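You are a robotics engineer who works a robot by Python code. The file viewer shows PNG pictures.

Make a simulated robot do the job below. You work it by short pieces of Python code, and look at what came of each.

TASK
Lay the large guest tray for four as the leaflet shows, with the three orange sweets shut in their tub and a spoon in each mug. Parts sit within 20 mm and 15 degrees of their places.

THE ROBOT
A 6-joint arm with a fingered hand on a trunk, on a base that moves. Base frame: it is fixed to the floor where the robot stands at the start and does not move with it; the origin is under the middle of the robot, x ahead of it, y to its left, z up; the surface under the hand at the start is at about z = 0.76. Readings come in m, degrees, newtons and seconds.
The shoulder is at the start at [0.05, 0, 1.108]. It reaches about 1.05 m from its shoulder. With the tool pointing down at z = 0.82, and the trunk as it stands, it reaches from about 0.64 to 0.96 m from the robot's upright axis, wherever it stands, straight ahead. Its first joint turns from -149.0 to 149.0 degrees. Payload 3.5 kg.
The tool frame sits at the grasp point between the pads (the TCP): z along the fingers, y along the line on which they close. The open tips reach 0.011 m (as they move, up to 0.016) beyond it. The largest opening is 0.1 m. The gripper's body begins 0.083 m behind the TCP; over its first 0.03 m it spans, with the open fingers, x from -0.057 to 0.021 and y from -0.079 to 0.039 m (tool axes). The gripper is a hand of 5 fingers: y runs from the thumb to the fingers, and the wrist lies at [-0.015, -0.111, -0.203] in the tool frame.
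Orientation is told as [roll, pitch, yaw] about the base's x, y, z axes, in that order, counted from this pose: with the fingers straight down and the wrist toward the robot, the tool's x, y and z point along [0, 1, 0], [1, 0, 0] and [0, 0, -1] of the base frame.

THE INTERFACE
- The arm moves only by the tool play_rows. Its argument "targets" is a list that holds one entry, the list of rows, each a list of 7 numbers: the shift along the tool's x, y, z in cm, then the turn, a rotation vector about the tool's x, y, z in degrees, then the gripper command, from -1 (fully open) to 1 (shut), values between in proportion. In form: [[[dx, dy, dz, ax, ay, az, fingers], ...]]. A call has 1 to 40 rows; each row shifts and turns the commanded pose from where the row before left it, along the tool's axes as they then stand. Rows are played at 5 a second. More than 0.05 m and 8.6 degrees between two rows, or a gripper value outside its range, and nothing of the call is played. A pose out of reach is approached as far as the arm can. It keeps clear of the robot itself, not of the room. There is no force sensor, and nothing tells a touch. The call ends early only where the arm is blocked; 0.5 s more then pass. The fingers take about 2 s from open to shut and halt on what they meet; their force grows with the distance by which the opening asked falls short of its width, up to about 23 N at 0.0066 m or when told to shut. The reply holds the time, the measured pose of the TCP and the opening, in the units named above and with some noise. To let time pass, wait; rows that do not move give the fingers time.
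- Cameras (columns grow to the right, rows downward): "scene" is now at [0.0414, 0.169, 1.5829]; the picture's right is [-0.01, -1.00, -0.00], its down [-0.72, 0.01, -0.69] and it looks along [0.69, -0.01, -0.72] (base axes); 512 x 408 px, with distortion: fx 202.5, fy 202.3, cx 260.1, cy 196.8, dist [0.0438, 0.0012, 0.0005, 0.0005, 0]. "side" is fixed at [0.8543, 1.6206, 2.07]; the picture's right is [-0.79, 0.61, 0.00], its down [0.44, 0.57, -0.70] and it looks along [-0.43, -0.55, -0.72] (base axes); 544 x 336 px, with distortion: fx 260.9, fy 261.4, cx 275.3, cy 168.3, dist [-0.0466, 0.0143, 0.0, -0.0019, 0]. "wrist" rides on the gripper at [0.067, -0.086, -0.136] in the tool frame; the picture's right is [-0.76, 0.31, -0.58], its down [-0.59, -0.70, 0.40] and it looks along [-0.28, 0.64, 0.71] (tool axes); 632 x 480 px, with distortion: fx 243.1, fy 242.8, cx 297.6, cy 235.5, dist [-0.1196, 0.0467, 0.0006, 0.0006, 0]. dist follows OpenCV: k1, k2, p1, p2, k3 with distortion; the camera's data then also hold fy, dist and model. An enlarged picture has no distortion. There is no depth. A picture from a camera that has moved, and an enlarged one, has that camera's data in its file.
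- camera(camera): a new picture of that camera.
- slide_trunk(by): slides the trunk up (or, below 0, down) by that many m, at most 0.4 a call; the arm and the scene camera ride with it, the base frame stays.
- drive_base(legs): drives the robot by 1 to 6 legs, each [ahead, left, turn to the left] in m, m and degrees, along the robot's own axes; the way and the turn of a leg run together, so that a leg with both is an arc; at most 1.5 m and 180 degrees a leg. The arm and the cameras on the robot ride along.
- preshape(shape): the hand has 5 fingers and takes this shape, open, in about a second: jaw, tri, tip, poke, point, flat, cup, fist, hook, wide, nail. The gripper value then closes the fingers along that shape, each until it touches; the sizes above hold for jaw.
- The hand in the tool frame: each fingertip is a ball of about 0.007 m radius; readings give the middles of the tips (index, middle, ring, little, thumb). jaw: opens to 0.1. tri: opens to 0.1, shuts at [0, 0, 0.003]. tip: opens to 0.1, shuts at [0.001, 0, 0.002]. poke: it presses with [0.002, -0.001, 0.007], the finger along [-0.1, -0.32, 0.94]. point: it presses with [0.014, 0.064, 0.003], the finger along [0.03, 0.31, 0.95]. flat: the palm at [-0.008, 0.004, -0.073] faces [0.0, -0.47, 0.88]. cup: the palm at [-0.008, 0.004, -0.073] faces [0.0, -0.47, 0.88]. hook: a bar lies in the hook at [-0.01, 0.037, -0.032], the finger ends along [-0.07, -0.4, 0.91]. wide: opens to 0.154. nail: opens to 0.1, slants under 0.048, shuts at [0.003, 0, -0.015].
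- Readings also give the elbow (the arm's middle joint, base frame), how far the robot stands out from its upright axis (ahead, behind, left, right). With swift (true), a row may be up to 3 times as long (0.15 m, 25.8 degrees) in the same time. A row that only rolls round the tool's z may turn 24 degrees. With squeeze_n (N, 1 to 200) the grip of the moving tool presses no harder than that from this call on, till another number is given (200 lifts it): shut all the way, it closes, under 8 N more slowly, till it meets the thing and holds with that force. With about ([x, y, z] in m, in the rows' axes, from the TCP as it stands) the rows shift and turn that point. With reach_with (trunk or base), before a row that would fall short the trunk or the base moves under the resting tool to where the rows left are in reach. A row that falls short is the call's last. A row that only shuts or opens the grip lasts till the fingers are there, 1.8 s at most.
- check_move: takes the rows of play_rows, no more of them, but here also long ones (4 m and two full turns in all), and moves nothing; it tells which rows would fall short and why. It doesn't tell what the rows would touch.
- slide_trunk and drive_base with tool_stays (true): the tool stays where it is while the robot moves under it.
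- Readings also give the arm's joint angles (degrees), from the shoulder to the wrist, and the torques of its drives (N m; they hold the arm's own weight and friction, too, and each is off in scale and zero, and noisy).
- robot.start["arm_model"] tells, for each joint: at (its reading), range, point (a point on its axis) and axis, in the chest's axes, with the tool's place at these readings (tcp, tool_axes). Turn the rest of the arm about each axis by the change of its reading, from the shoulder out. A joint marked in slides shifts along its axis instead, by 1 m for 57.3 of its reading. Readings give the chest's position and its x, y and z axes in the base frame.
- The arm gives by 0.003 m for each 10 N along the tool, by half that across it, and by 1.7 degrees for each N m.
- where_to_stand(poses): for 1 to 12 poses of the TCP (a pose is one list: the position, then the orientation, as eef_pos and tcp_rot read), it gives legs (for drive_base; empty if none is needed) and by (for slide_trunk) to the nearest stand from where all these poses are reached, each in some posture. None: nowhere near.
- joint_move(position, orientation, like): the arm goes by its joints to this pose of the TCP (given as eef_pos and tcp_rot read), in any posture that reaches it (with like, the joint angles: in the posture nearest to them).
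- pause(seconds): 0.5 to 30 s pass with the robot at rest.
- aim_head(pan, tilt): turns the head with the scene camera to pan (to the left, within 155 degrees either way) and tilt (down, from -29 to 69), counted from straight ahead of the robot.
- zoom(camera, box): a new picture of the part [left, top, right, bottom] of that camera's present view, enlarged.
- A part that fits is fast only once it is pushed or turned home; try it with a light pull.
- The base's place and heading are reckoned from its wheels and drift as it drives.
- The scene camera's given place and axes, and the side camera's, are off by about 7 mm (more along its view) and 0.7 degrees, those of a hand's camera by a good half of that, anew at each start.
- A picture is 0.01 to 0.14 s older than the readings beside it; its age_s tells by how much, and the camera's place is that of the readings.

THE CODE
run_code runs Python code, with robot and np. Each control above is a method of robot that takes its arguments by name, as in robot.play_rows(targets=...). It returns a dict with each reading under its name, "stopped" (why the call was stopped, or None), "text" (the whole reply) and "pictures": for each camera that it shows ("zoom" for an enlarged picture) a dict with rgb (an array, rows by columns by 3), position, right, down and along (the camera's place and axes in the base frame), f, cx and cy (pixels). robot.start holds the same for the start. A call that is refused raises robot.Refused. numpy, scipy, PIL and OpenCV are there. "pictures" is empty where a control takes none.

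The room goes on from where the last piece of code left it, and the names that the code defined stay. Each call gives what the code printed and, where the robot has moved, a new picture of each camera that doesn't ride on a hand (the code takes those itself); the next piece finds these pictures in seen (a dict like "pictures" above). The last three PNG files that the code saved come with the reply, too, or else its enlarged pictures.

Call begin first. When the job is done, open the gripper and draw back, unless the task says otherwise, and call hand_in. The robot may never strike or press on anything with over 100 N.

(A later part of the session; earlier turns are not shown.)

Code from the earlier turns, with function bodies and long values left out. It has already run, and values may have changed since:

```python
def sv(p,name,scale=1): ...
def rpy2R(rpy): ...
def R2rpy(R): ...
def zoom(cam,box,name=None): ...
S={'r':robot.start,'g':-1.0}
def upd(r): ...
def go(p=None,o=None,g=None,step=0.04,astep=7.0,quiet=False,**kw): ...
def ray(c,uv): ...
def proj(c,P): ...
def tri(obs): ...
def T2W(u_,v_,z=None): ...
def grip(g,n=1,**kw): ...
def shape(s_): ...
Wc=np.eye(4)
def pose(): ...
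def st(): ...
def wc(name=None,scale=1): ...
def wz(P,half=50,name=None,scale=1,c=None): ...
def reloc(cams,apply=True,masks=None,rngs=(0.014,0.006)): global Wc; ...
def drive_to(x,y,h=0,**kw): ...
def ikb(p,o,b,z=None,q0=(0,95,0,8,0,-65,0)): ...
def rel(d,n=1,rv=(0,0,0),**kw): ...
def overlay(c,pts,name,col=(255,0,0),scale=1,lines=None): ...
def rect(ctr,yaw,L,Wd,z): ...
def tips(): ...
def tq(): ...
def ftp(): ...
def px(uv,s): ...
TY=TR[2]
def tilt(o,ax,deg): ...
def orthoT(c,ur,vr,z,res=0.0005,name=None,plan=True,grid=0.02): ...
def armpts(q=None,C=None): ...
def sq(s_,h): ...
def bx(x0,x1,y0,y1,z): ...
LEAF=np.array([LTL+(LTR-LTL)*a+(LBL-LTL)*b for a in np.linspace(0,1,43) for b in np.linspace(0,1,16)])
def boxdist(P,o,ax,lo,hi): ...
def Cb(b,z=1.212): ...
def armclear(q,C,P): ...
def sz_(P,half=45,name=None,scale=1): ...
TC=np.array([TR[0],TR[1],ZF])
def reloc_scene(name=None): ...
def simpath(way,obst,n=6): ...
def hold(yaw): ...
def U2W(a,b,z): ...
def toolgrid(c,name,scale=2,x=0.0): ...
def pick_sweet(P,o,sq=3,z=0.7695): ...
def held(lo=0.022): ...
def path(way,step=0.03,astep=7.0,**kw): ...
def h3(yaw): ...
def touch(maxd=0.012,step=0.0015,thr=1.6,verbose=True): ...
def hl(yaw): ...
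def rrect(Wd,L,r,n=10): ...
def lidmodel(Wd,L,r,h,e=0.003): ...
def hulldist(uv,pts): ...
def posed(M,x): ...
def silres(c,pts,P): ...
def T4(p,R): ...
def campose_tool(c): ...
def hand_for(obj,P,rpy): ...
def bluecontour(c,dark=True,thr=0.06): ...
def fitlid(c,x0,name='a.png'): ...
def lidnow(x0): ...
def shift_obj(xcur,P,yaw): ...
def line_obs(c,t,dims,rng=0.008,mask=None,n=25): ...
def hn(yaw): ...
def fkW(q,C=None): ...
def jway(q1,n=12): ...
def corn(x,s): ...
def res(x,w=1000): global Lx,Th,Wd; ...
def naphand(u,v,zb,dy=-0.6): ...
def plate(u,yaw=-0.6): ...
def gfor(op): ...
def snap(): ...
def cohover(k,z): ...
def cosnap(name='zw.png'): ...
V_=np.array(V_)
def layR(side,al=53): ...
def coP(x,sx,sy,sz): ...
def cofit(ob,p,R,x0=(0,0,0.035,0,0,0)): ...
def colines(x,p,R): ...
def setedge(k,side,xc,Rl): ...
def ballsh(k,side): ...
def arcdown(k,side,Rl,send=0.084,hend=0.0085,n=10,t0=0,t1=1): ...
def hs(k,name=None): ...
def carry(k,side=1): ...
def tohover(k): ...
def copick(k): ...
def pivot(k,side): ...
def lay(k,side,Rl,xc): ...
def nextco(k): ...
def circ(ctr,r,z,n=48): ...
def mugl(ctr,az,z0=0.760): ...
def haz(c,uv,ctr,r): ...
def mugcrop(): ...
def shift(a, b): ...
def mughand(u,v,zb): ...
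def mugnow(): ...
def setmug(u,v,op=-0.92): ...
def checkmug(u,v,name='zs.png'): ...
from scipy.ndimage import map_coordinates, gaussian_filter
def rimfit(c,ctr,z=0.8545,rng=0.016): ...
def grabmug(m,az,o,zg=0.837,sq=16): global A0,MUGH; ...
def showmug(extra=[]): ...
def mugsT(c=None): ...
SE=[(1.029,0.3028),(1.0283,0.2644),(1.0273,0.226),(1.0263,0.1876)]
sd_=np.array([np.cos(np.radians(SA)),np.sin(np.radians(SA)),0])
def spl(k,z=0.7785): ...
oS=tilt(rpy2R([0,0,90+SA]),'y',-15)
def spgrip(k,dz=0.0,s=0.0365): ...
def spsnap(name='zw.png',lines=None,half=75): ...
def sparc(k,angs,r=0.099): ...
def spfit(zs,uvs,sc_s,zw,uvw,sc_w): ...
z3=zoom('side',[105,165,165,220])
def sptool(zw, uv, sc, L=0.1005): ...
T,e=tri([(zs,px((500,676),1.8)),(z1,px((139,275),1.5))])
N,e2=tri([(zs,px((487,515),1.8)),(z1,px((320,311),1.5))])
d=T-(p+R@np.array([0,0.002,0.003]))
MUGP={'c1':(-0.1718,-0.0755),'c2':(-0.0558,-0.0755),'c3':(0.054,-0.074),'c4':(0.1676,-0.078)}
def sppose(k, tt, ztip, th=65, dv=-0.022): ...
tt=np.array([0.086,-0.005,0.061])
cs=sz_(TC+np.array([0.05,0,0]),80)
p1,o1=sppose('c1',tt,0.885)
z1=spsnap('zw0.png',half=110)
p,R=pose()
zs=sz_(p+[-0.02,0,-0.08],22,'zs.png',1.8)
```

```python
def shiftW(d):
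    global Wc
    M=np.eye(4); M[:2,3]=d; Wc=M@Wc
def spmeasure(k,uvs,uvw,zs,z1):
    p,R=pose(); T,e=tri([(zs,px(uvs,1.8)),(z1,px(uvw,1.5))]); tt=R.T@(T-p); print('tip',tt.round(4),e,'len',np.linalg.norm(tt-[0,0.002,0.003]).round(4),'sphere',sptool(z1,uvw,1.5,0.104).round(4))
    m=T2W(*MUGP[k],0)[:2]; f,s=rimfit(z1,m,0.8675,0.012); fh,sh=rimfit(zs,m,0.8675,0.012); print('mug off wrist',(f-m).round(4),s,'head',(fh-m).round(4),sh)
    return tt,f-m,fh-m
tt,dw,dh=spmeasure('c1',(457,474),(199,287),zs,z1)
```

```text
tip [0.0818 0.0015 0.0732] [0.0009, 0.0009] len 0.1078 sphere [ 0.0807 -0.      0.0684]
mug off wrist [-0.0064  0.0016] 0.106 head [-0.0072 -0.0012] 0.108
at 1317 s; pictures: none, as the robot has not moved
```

```python
shiftW(-np.array([-0.0066,0.0005]))
def spin(k,tt):
    p1,o1=sppose(k,tt,0.882); p2,_=sppose(k,tt,0.80); p3,_=sppose(k,tt,0.7795)
    way=[(p1,o1,0.01),(p2,o1,0.012),(p3,o1,0.005)]
    if not simpath([w[:2] for w in way],{'leaf':LEAF}): return
    path(way,astep=4)
    spsnap('zw0.png',half=110)
    grip(gfor(0.02),1); grip(gfor(0.02),2); print(S['r']['opening'])
    spsnap('zw1.png',half=110)
    p,R=pose(); zs=sz_(p+[-0.02,0,-0.02],22,'zs.png',1.8)
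spin('c1',np.array([0.082,0.001,0.072]))
```

```text
path ok True end q [-14.8  79.9   0.    5.7  37.8 -52.5 -98.7] {'leaf': 0.537}
t 1320.1 pos [0.5817 0.5361 0.879 ] rpy [-25.1  -0.2  85.1] open 0.0046 J [-14.9, 79.9, 0.0, 5.7, 38.2, -52.3, -99.0] chest [-0.109  0.325  1.172]
0.0208
at 1322 s; pictures: scene, side, zw0.png, zw1.png, zs.png
```

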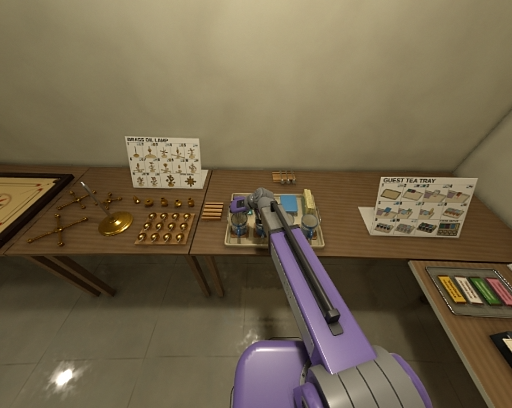

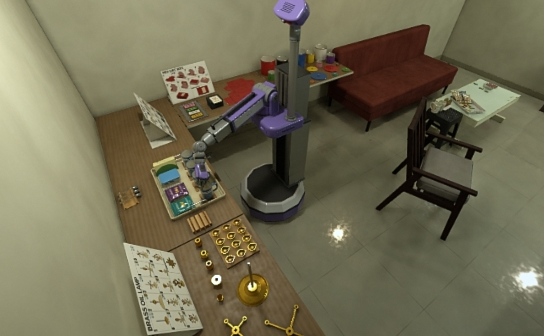

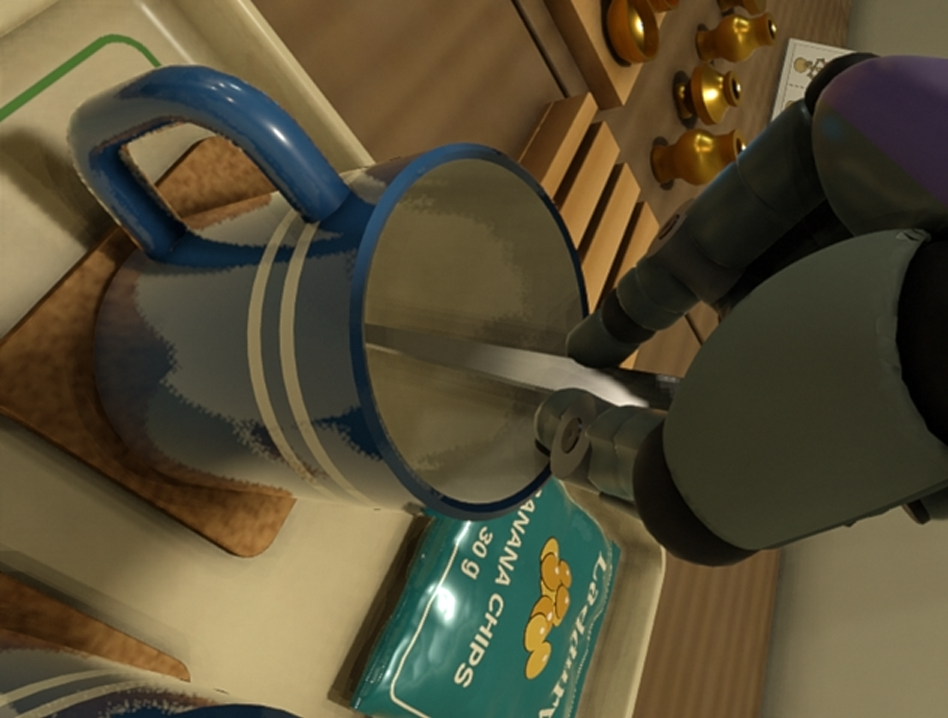

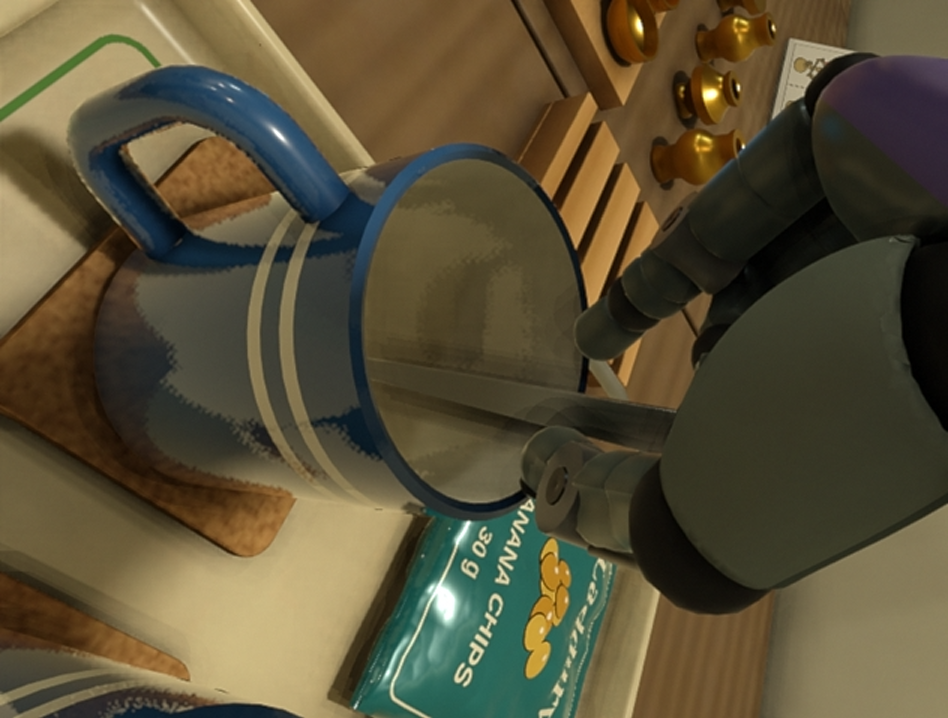

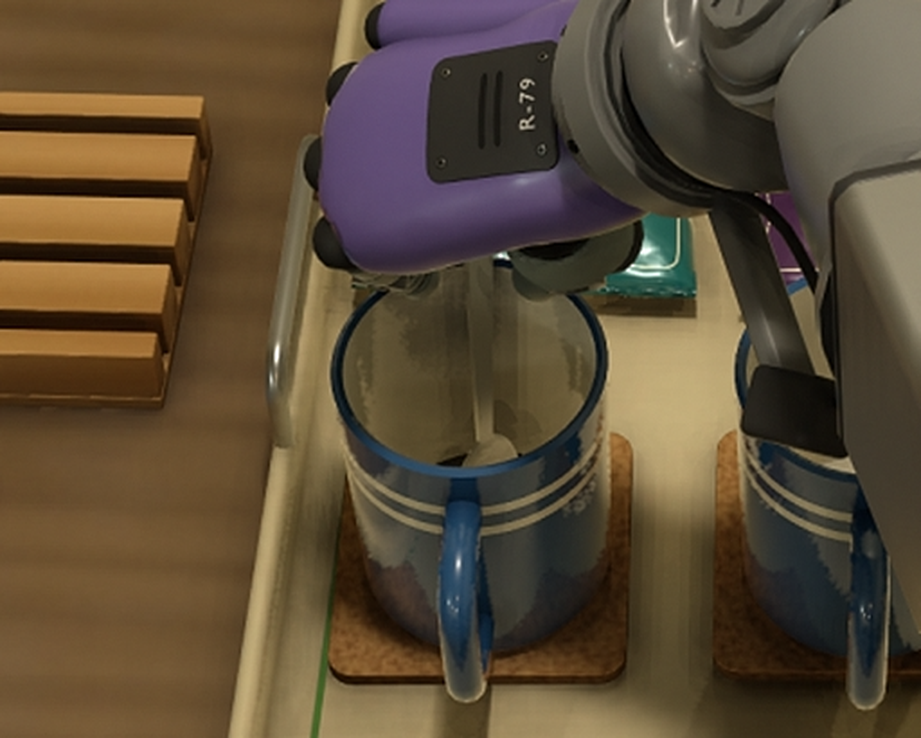

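```python
def spout(k):
    p,R=pose(); rel(-R[:,2]*0.05,5); u,v=MUGP[k]
    go(T2W(u+0.07,v+0.06,0.99),[0,0,TY+90],step=0.03)
    m=T2W(u,v,0.773); zw=wz(m+[0,0,0.06],75); overlay(zw,[],'zw.png',scale=1.5,lines=[circ(m,0.04,0.8675)])
    zs=sz_(m+[0,0,0.06],22,'zs.png',1.8); return zw,zs
zw,zs=spout('c1')
```

```text
t 1325.3 pos [0.6131 0.4632 0.9891] rpy [ 0.  -0.2 85.3] open 0.0206 J [-6.4, 91.9, 0.0, 11.4, 36.8, -87.0, -83.1] chest [-0.109  0.324  1.171]
at 1325 s; pictures: scene, side, zw.png, zs.png
```

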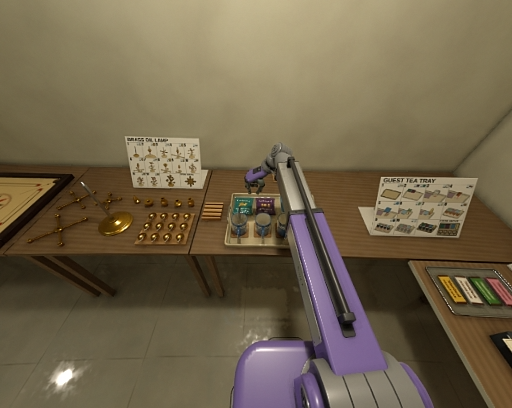

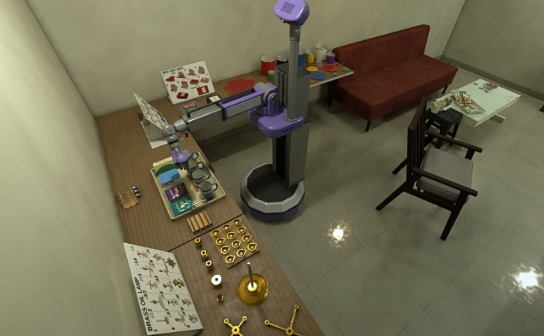

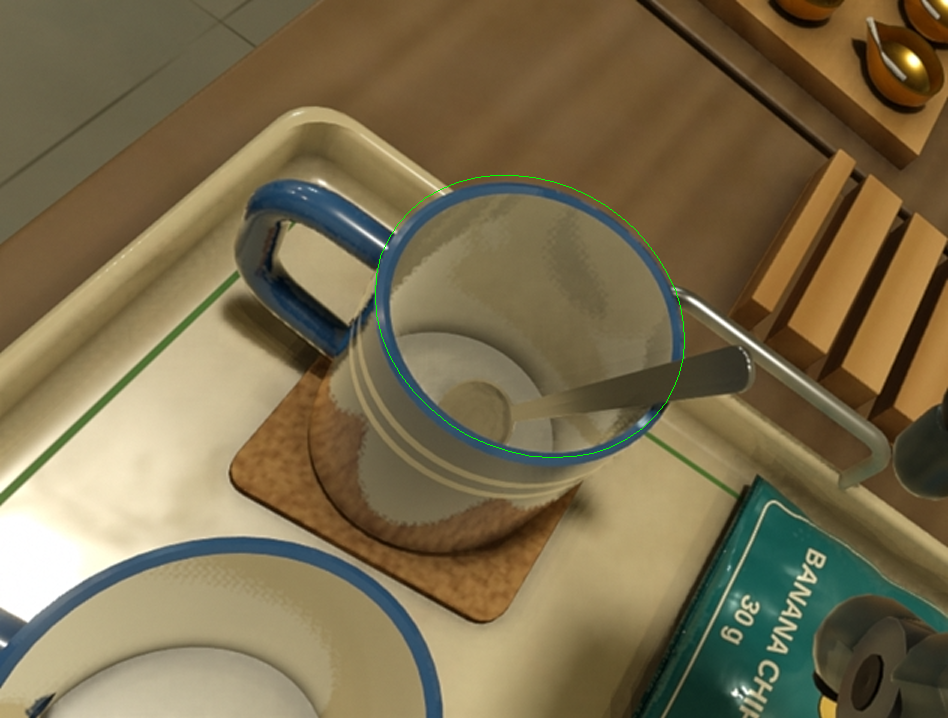

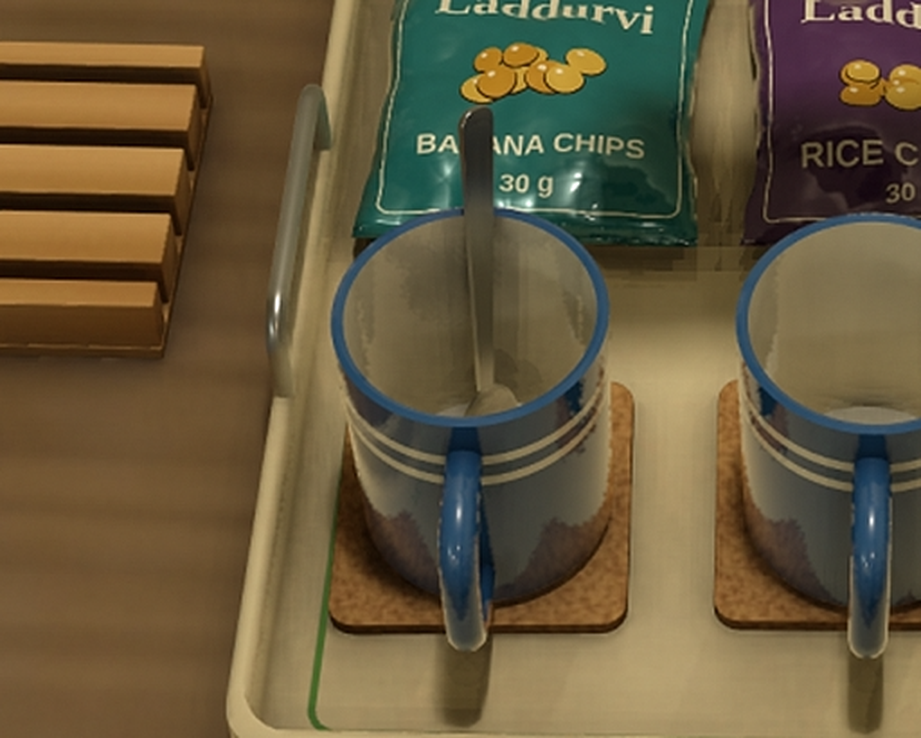

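```python
def spoff(c,ks,rng=0.012):
    im=c['rgb'].astype(np.float32); gr=gaussian_filter(im[...,2]/(im[...,0]+8),1.0)
    def samp(P):
        uv=np.nan_to_num(proj(c,P),nan=-1); return map_coordinates(gr,[uv[:,1],uv[:,0]],order=1,cval=np.nan)
    I=[];O=[]
    for k in ks:
        L=spl(k); L=np.vstack([L,L[:1]])
        for a,b in zip(L[:-1],L[1:]):
            n_=max(1,int(np.linalg.norm(b-a)/0.005)); t_=(b-a)/np.linalg.norm(b-a); nn=np.array([t_[1],-t_[0],0])
            for s in (np.arange(n_)+.5)/n_: I.append(a+(b-a)*s-nn*0.0009); O.append(a+(b-a)*s+nn*0.0009)
    I=np.array(I);O=np.array(O); best=np.zeros(3)
    for r_,s_ in ((rng,0.001),(0.001,0.00025)):
        g=np.arange(-r_,r_+1e-9,s_); sc=[(np.nanmean(np.clip(samp(I+best+[a,b,0])-samp(O+best+[a,b,0]),-0.2,0.25)),a,b) for a in g for b in g]
        s,a,b=max(sc); best=best+[a,b,0]
    return best[:2].round(4),round(float(s),3)
def torack(k):
    go([0.60,0.30,0.99],tilt(rpy2R([0,0,85]),'y',-15),quiet=True)
    shape('tip'); grip(gfor(0.019),1,squeeze_n=12); grip(gfor(0.019),1)
    drive_to(0.21,0.30,-5)
    go(spgrip(k,0.10)+[-0.035,0.0,0],oS,step=0.03)
    z=wz(np.array([0.965,SE[k][1]-0.01,0.78]),95); d,s=spoff(z,range(k,4)); print('off',d,s); shiftW(-d)
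    way=[(spgrip(k,0.06),oS),(spgrip(k,0.018),oS,0.012)]
    path(way)
    z=spsnap(half=90); d,s=spoff(z,range(k,min(k+2,4)),0.003); print('off2',d,s)
    overlay(z,[],'zw.png',scale=1.5,lines=[spl(j) for j in range(k,4)]); print(S['r']['fingertips'][0],S['r']['fingertips'][4]); return d
d2=torack(1)
```

```text
base [0.21  0.302] [0.2021, 0.3055, -5.5]
t 1333.6 pos [0.956  0.2638 0.8798] rpy [-14.8   0.   88.4] open 0.0189 J [8.9, 82.3, 0.0, 11.1, 39.9, -79.0, -112.8] chest [0.216 0.304 1.171]
off [ 0.0018 -0.0022] 0.227
t 1335.3 pos [0.9935 0.2658 0.7985] rpy [-15.3   0.1  88.4] open 0.0189 J [8.2, 76.2, 0.0, 14.0, 40.9, -73.7, -116.5] chest [0.214 0.306 1.171]
off2 [-0.0002 -0.0008] 0.203
[0.0008, 0.0168, 0.0038] [0.0006, -0.0182, 0.0034]
at 1335 s; pictures: scene, side, zw.png
```

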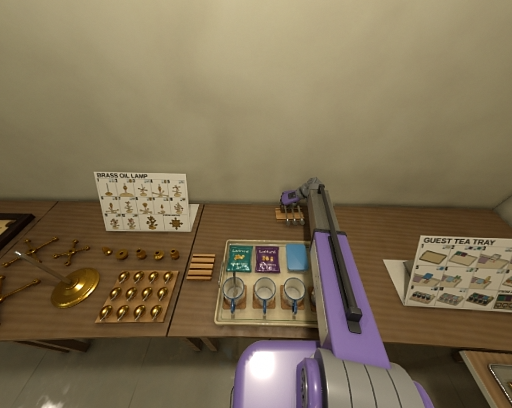

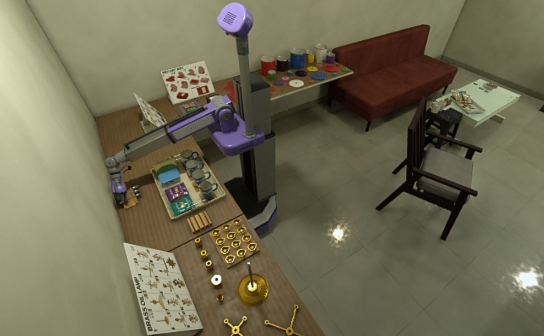

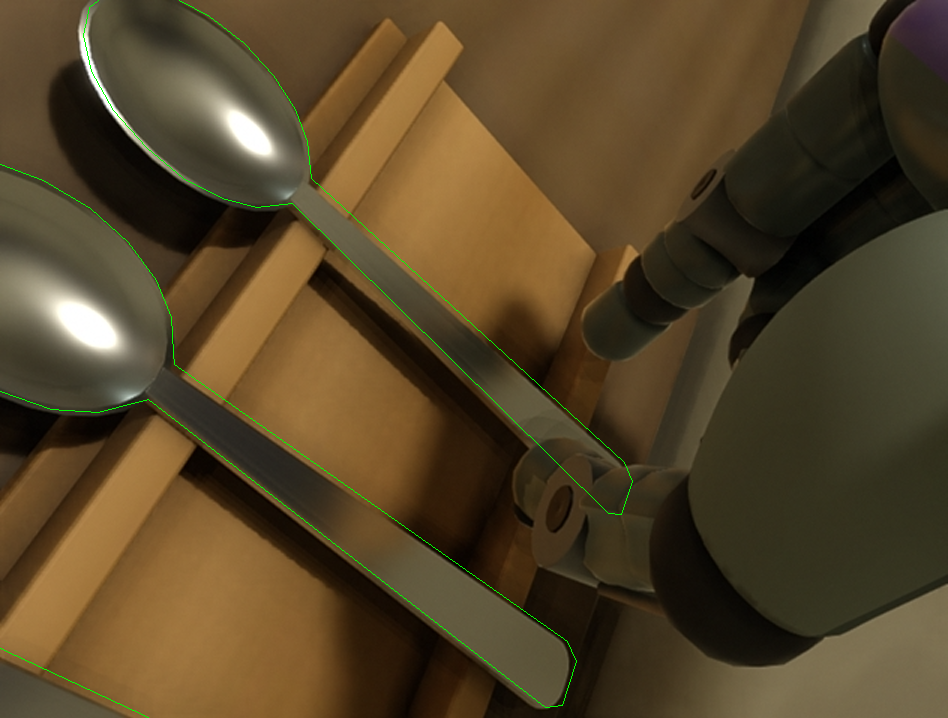

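```python
def sppick(k,d2):
    shiftW(-d2*0.7)
    go(spgrip(k,0.005),oS,step=0.004,quiet=True); go(spgrip(k,0.0)+sd_*0.001,oS,step=0.002); print(tips()[[0,4]].round(4),S['r']['joint torques'])
    grip(1,1,squeeze_n=6); grip(1,1); f=np.array(S['r']['fingertips']); print(S['r']['time'],S['r']['opening'],f[0],f[4])
    for i in range(3):
        if f[0,1]-f[4,1]<0.024: break
        grip(1,3); f=np.array(S['r']['fingertips']); print(S['r']['time'],S['r']['opening'],f[0],f[4])
    spsnap('zw1.png')
    if f[0,1]-f[4,1]>=0.024: return None
    rel([0,0,0.012],3)
    path(sparc(k,(25,35,45,55,62)),step=0.012); rel([0,0,0.02],2)
    z1=spsnap('zw0.png',half=100); p,R=pose(); zs=sz_(p+[-0.01,0,-0.04],18,'zs.png',1.8)
    return z1,zs
z1,zs=sppick(1,d2)
```

```text
t 1337.3 pos [0.9923 0.2657 0.781 ] rpy [-14.7   0.1  88.4] open 0.0189 J [8.3, 75.0, 0.0, 14.4, 40.9, -73.2, -117.1] chest [0.214 0.307 1.171]
[[0.9929 0.2825 0.7771]
 [0.992  0.2475 0.7776]] [0.48, 13.62, 0.16, -9.02, 0.96, 0.09, -0.11]
1339.2 0.0058 [0.0005 0.0111 0.0014] [-0.0005 -0.0094  0.0016]
t 1342.8 pos [0.9376 0.2664 0.8507] rpy [-15.1   0.2  88.4] open 0.0058 J [9.2, 79.7, 0.0, 10.4, 40.2, -77.1, -114.9] chest [0.214 0.307 1.171]
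at 1344 s; pictures: scene, side, zw1.png, zw0.png, zs.png
```

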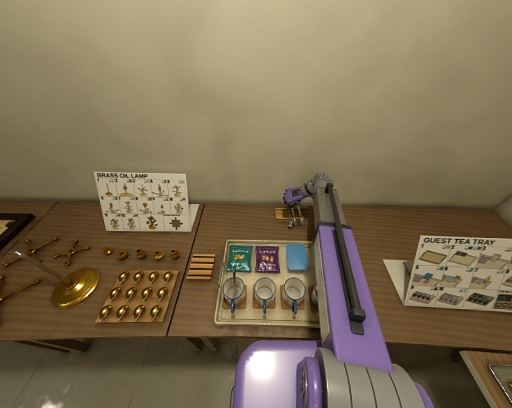

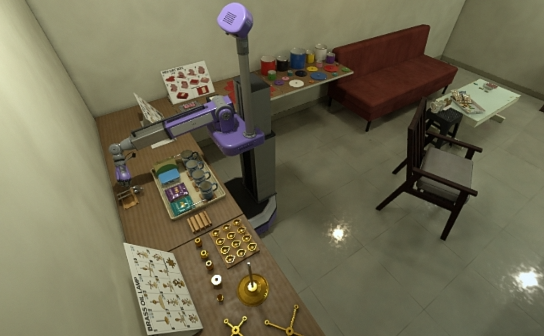

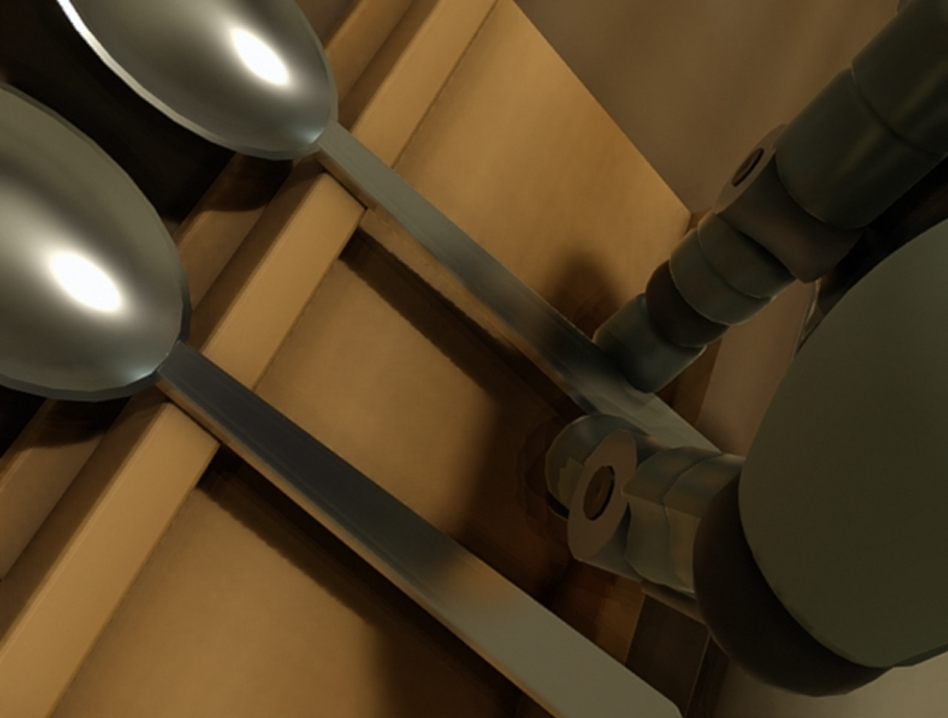

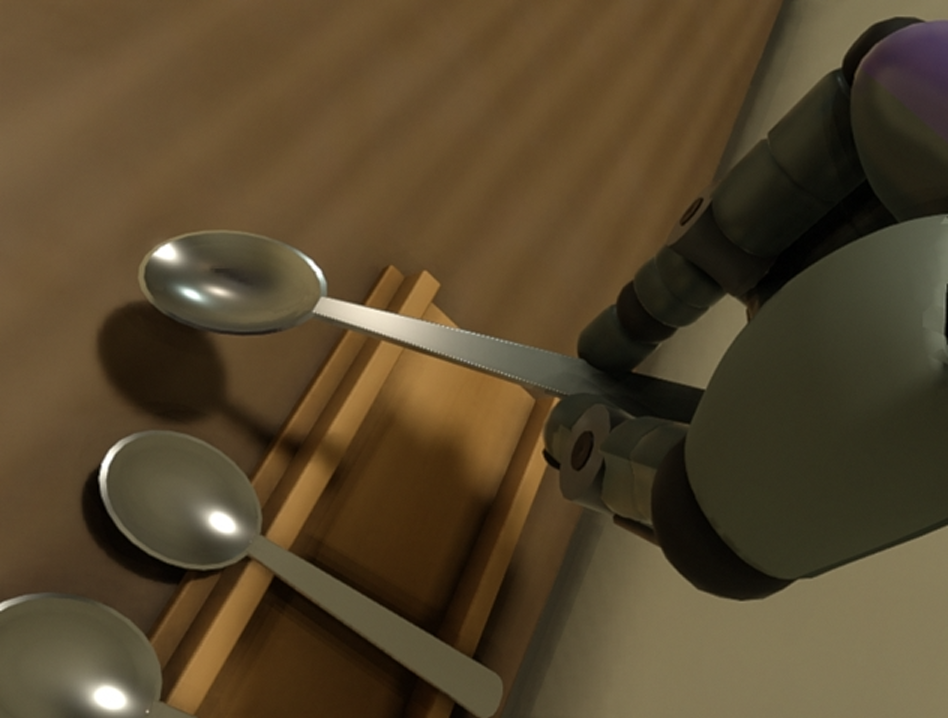

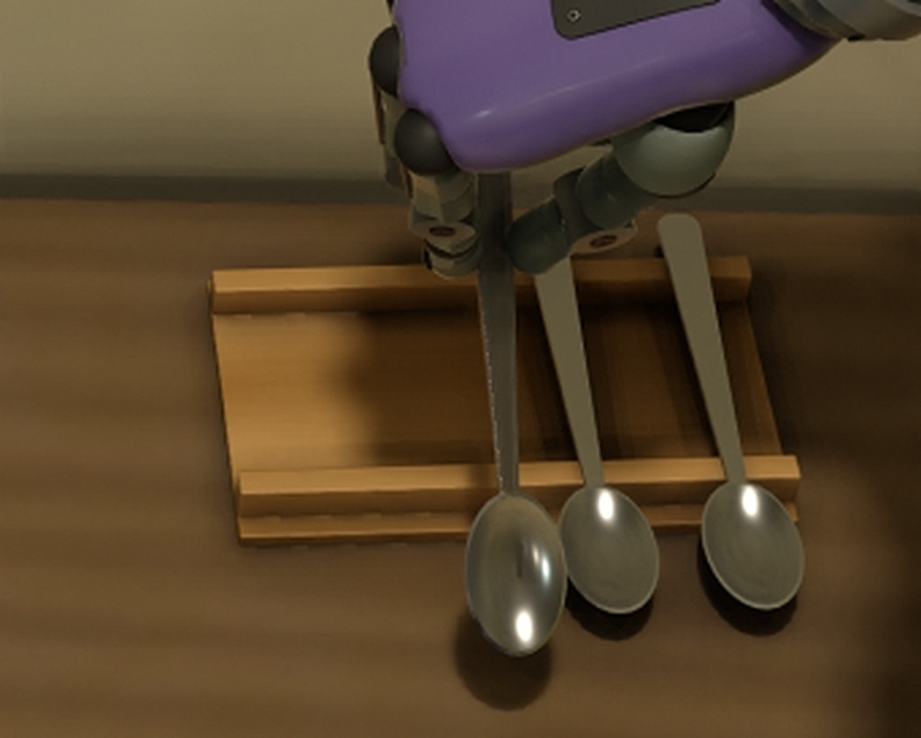

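```python
def spcarry(k,tt=np.array([0.084,-0.001,0.067])):
    p1,o1=sppose(k,tt,0.888); p,R=pose(); u,v=MUGP[k]
    pm=T2W(u,0.30,p1[2]); go(pm,o1,step=0.03,astep=5)
    upd(robot.drive_base(legs=[[-0.315,0,0]])); st()
    go(p1+V_*0.002,o1,step=0.03)
    z1=spsnap('zw0.png',half=110); p,R=pose(); zs=sz_(p+[-0.02,0,-0.08],22,'zs.png',1.8); return z1,zs
z1,zs=spcarry('c2')
```

```text
t 1345.3 pos [0.925  0.3909 0.9871] rpy [-27.5  -0.2  85.1] open 0.0058 J [-2.1, 90.3, 0.0, 5.4, 39.5, -66.5, -104.5] chest [0.214 0.307 1.171]
t 1347.5 pos [0.6101 0.4097 0.9874] rpy [-27.7  -0.2  85. ] open 0.0058 J [-2.0, 90.3, 0.0, 5.3, 39.6, -66.3, -104.8] chest [-0.104  0.327  1.171]
t 1348.4 pos [0.5726 0.4224 0.9855] rpy [-27.9  -0.2  84.9] open 0.0058 J [-3.2, 90.2, 0.0, 3.1, 39.3, -65.5, -103.9] chest [-0.104  0.327  1.171]
at 1348 s; pictures: scene, side, zw0.png, zs.png
```

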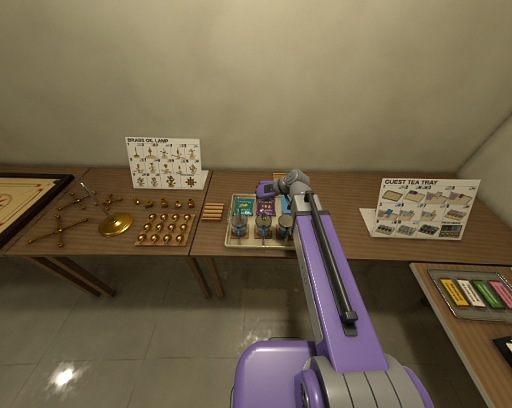

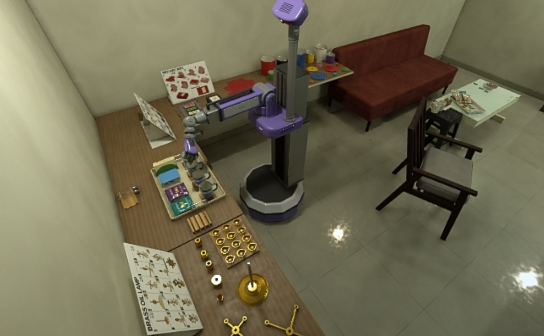

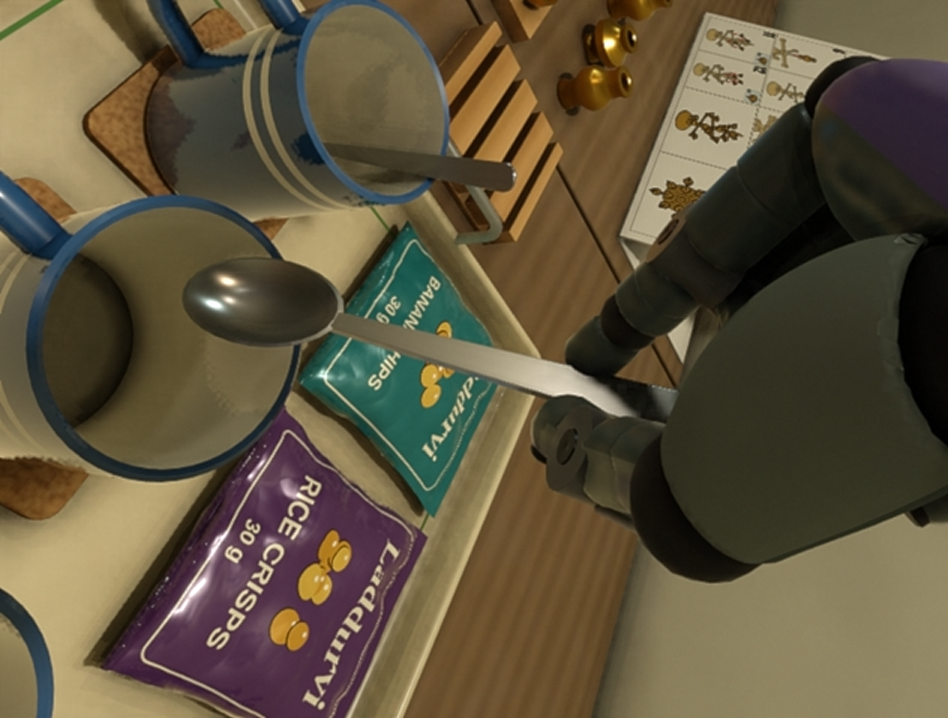

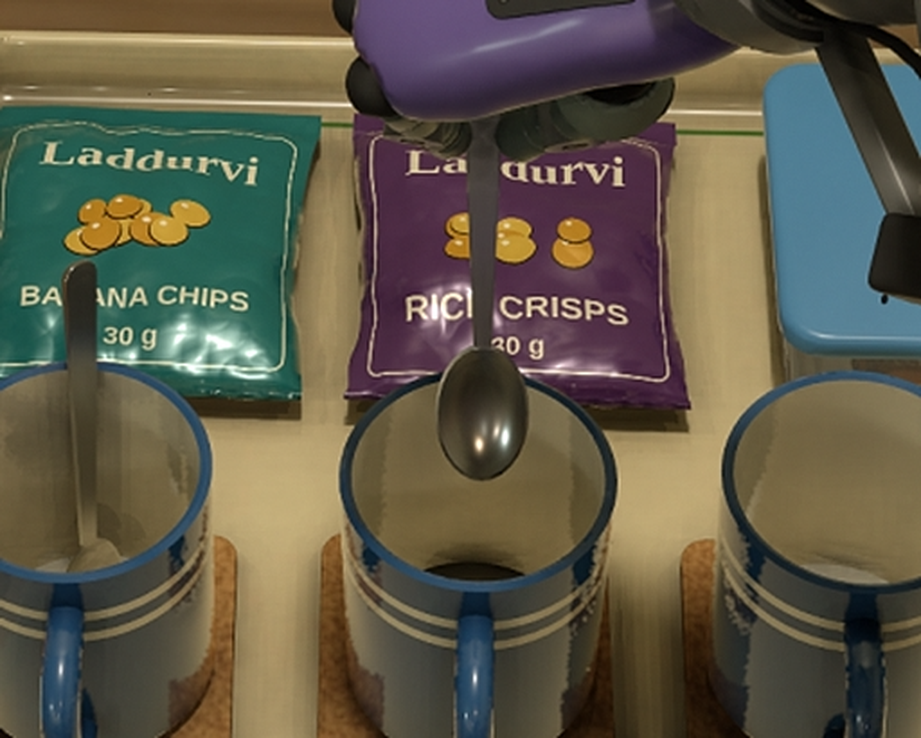

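```python
tt,dw,dh=spmeasure('c2',(481,480),(182,297),zs,z1)
if np.linalg.norm(dw-dh)<0.005 and 0.098<np.linalg.norm(tt)<0.115:
    shiftW(-(0.7*dw+0.3*dh)); spin('c2',tt); zw,zs=spout('c2')
```

```text
tip [ 0.0832 -0.0043  0.0677] [0.0003, 0.0003] len 0.1056 sphere [ 0.0828 -0.0051  0.0654]
mug off wrist [-0.002   0.0004] 0.105 head [-0.0032 -0.0008] 0.108
path ok True end q [  -3.6   78.8    0.     3.7   42.8  -57.1 -111.6] {'leaf': 0.427}
t 1351.4 pos [0.57   0.4247 0.8776] rpy [-27.1   0.   85.2] open 0.0058 J [-3.5, 78.9, 0.0, 3.7, 42.7, -57.5, -111.7] chest [-0.102  0.327  1.171]
0.0193
t 1356.4 pos [0.605  0.3477 0.9897] rpy [-0.1  0.1 85.1] open 0.0193 J [3.7, 91.9, 0.0, 10.7, 36.9, -93.0, -91.0] chest [-0.101  0.327  1.171]
at 1356 s; pictures: scene, side, zw1.png, zw.png, zs.png
```

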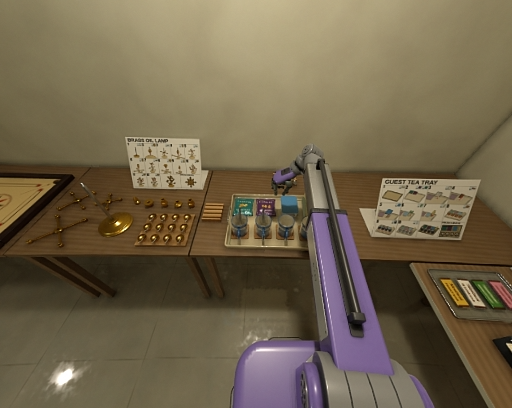

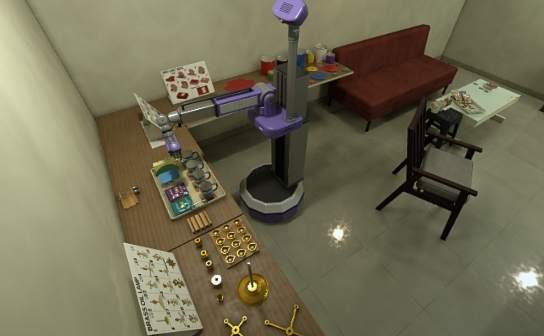

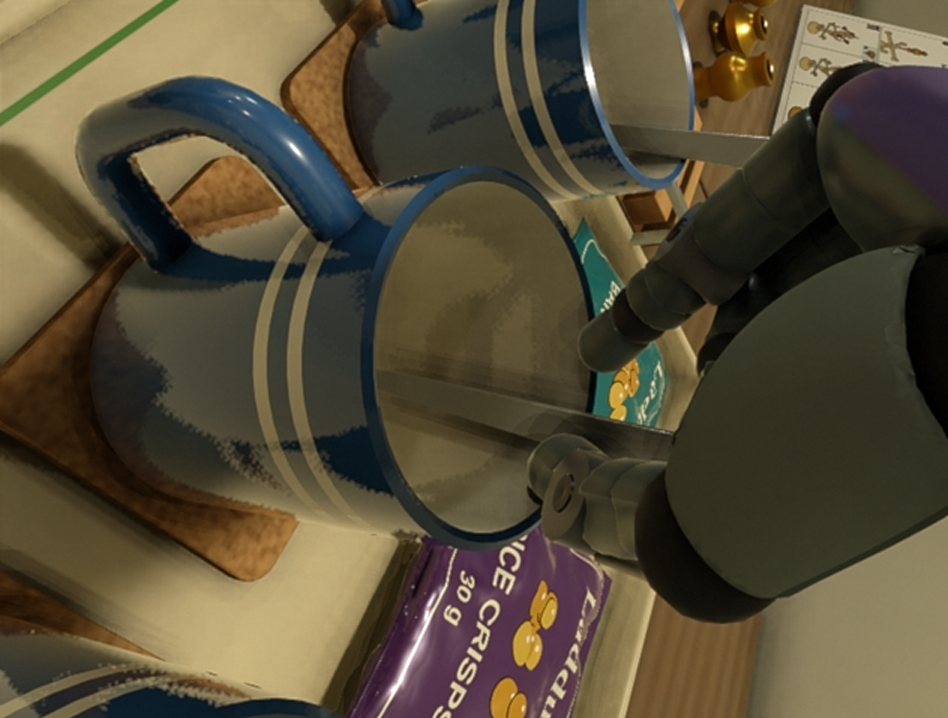

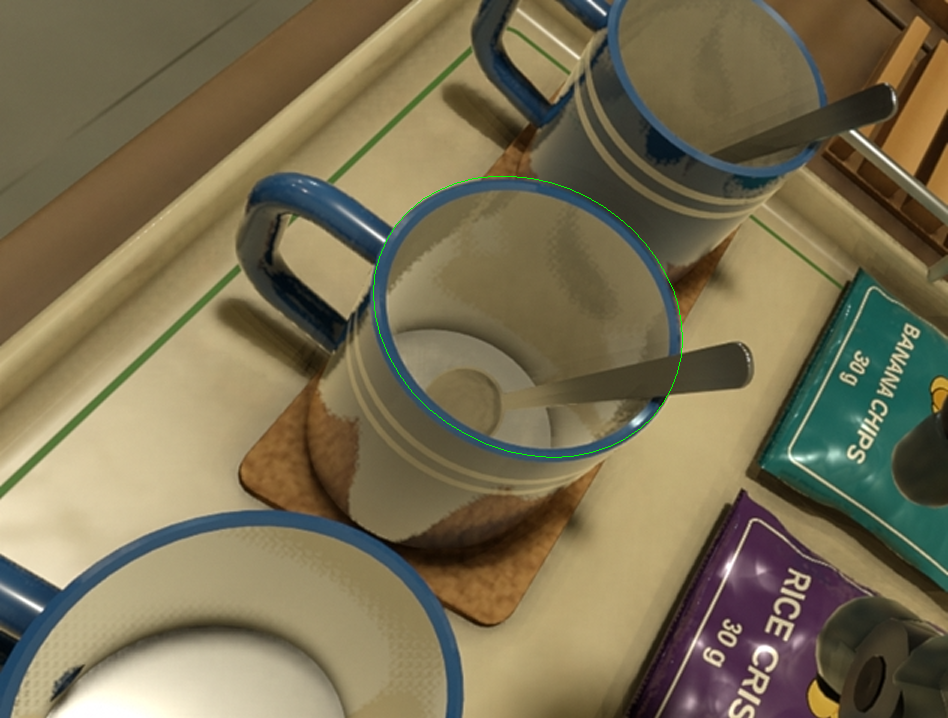

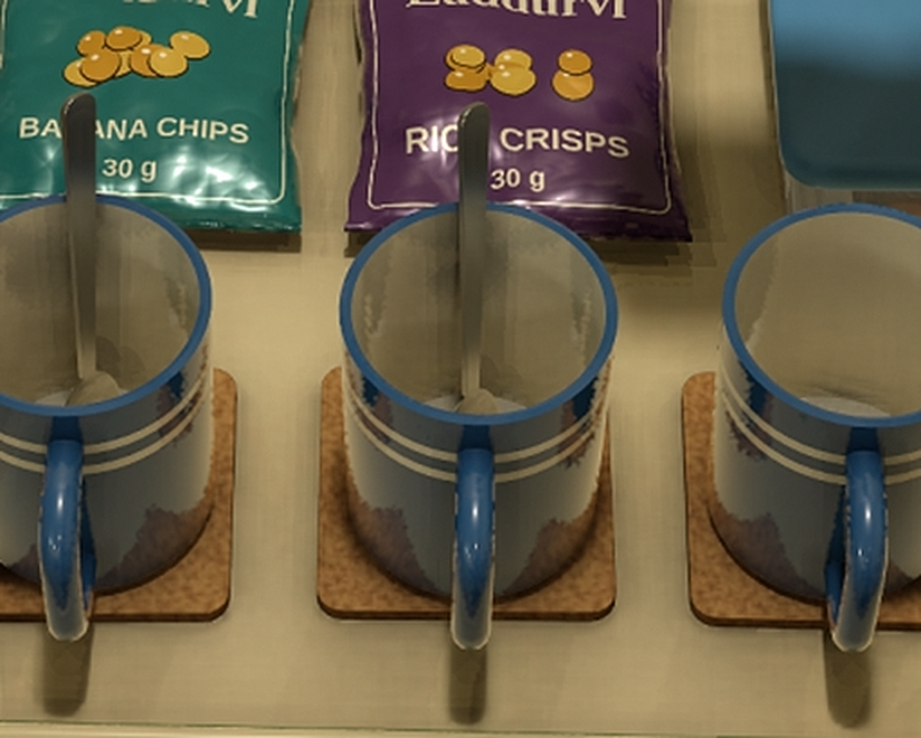

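```python
d2=torack(2)
```

```text
base [0.213 0.302] [0.2047, 0.3026, -5.4]
t 1364.5 pos [0.956  0.2251 0.8758] rpy [-14.9  -0.2  88.3] open 0.0188 J [11.6, 82.0, 0.0, 11.5, 40.2, -80.7, -115.1] chest [0.216 0.3   1.172]
off [ 0.0008 -0.004 ] 0.221
t 1366.1 pos [0.9908 0.2274 0.7993] rpy [-15.3   0.4  88.3] open 0.0188 J [10.9, 76.4, 0.0, 14.3, 40.6, -75.5, -118.6] chest [0.215 0.304 1.172]
off2 [0.0002 0.001 ] 0.196
[0.0013, 0.0171, 0.0036] [-0.0007, -0.0182, 0.0025]
at 1366 s; pictures: scene, side, zw.png
```

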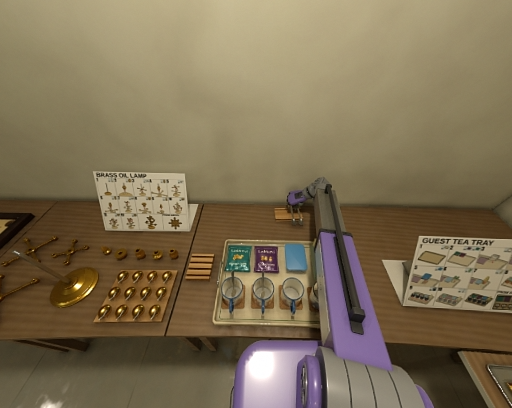

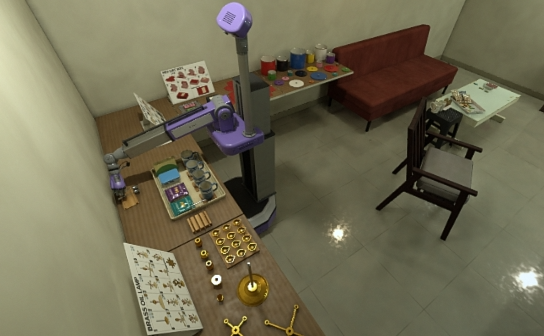

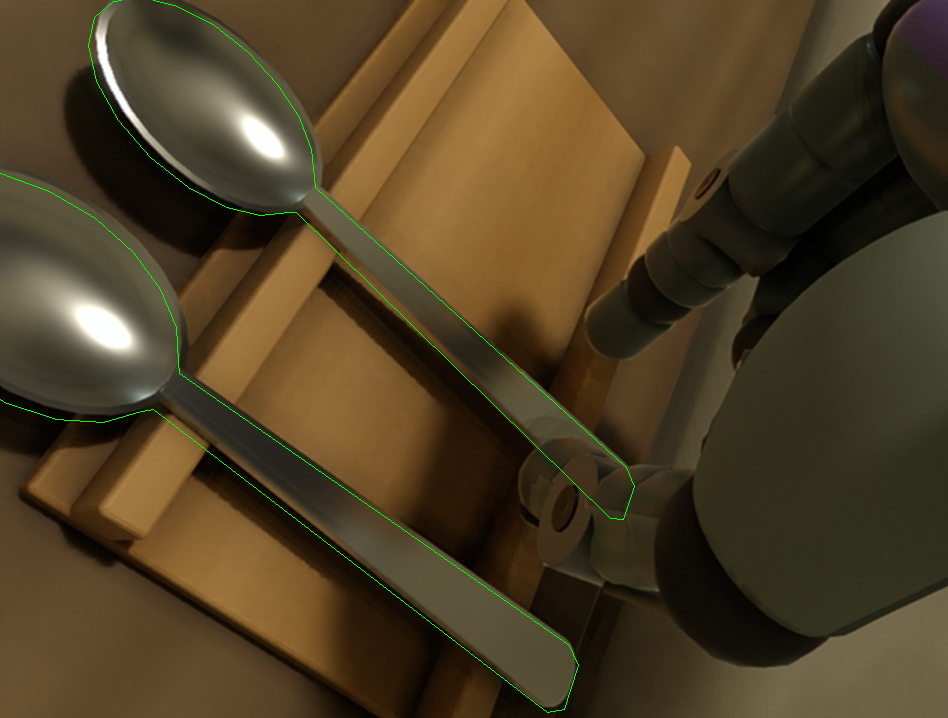

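```python
out=sppick(2,d2); print(out is not None)
```

```text
t 1368.3 pos [0.9908 0.2272 0.7803] rpy [-15.2   0.   88.4] open 0.0188 J [10.9, 74.9, 0.0, 14.6, 41.1, -74.6, -119.6] chest [0.215 0.303 1.172]
[[0.991  0.2443 0.7765]
 [0.9916 0.209  0.7781]] [-0.48, 13.8, 0.58, -9.13, 1.04, 0.08, -0.09]
1370.2 0.0077 [0.0006 0.0122 0.0023] [ 0.0003 -0.0082  0.003 ]
t 1373.9 pos [0.9354 0.2296 0.8518] rpy [-15.2   0.   88.4] open 0.0074 J [12.1, 79.7, 0.0, 10.7, 40.3, -79.0, -117.2] chest [0.215 0.303 1.172]
True
at 1375 s; pictures: scene, side, zw1.png, zw0.png, zs.png
```

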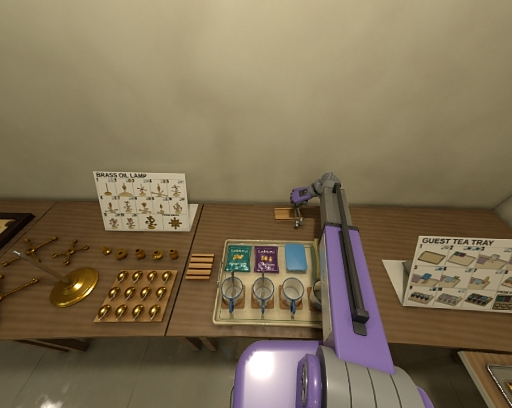

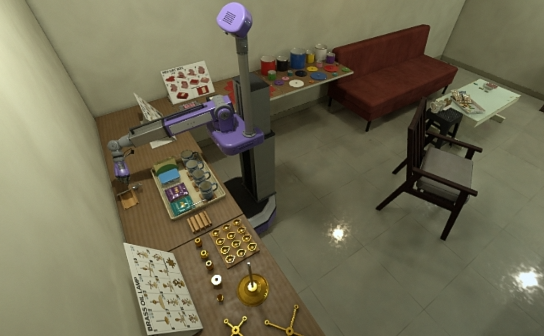

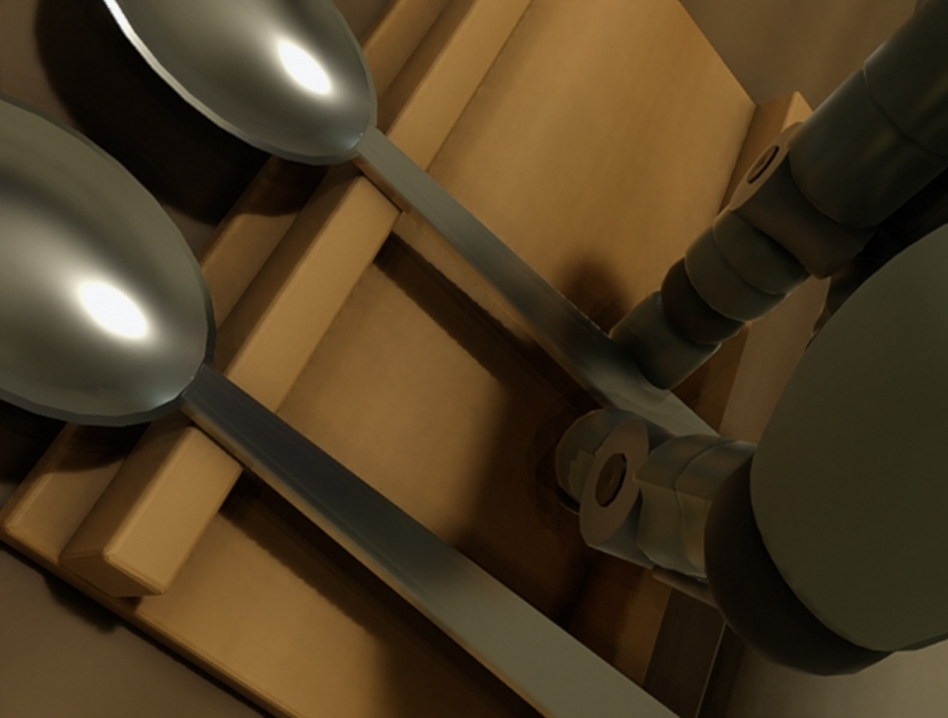

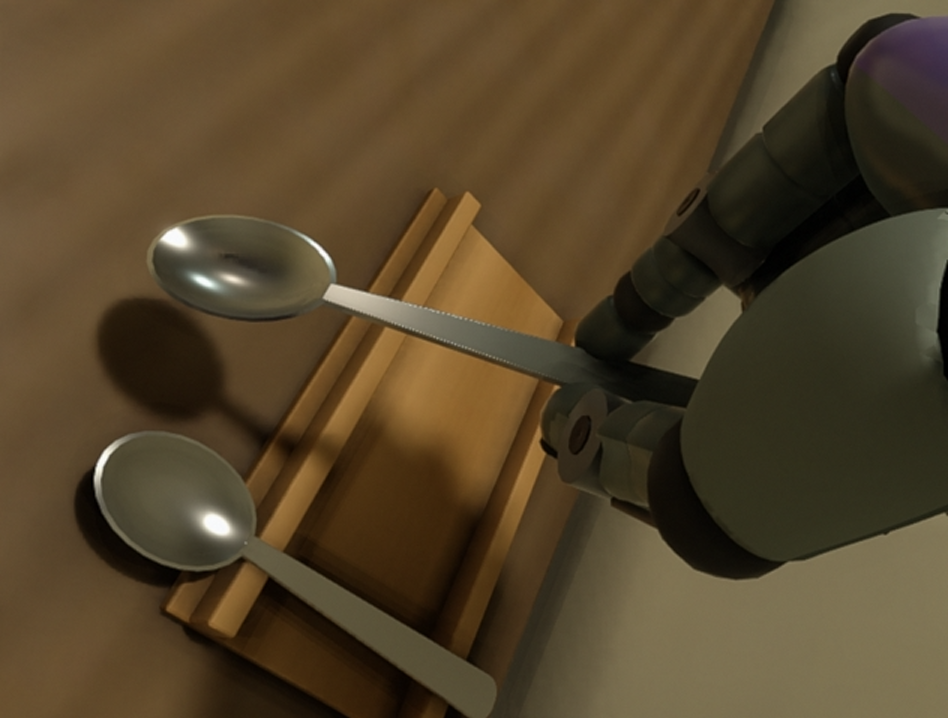

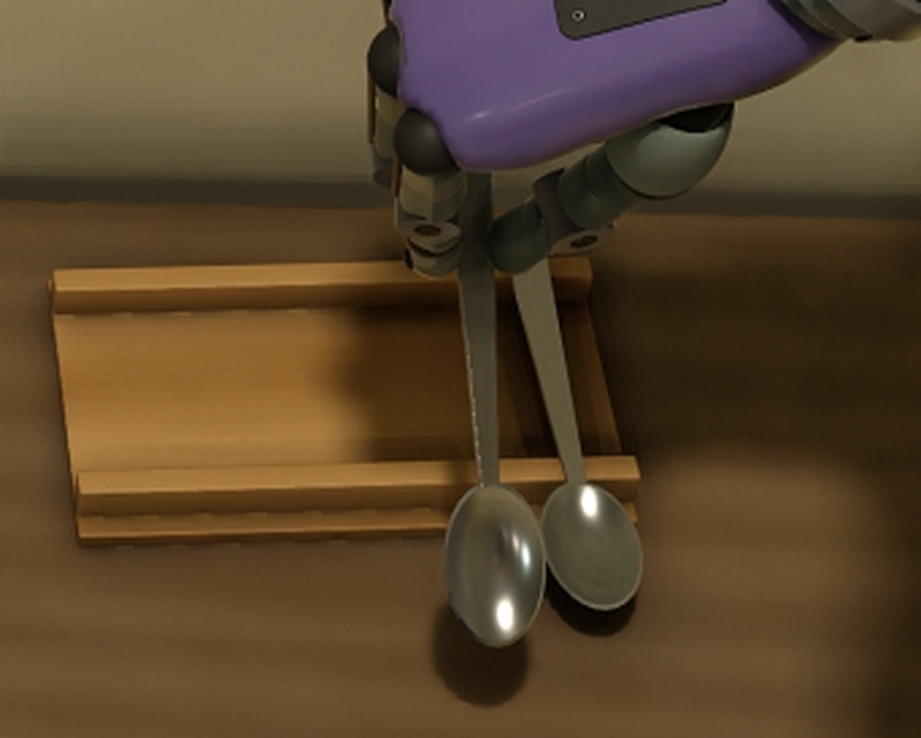

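```python
z1,zs=spcarry('c3')
```

```text
t 1376.5 pos [0.9133 0.2814 0.9875] rpy [-27.4   0.   85.1] open 0.0042 J [8.4, 90.4, 0.0, 5.4, 42.2, -73.6, -112.9] chest [0.215 0.303 1.172]
t 1378.7 pos [0.5963 0.3024 0.9875] rpy [-27.3   0.   85. ] open 0.0042 J [8.4, 90.4, 0.0, 5.4, 42.2, -73.6, -112.9] chest [-0.103  0.326  1.171]
t 1379.6 pos [0.5632 0.3129 0.9864] rpy [-27.9   0.   85. ] open 0.0042 J [8.1, 90.2, 0.0, 3.4, 42.3, -72.8, -113.2] chest [-0.103  0.326  1.171]
at 1380 s; pictures: scene, side, zw0.png, zs.png
```

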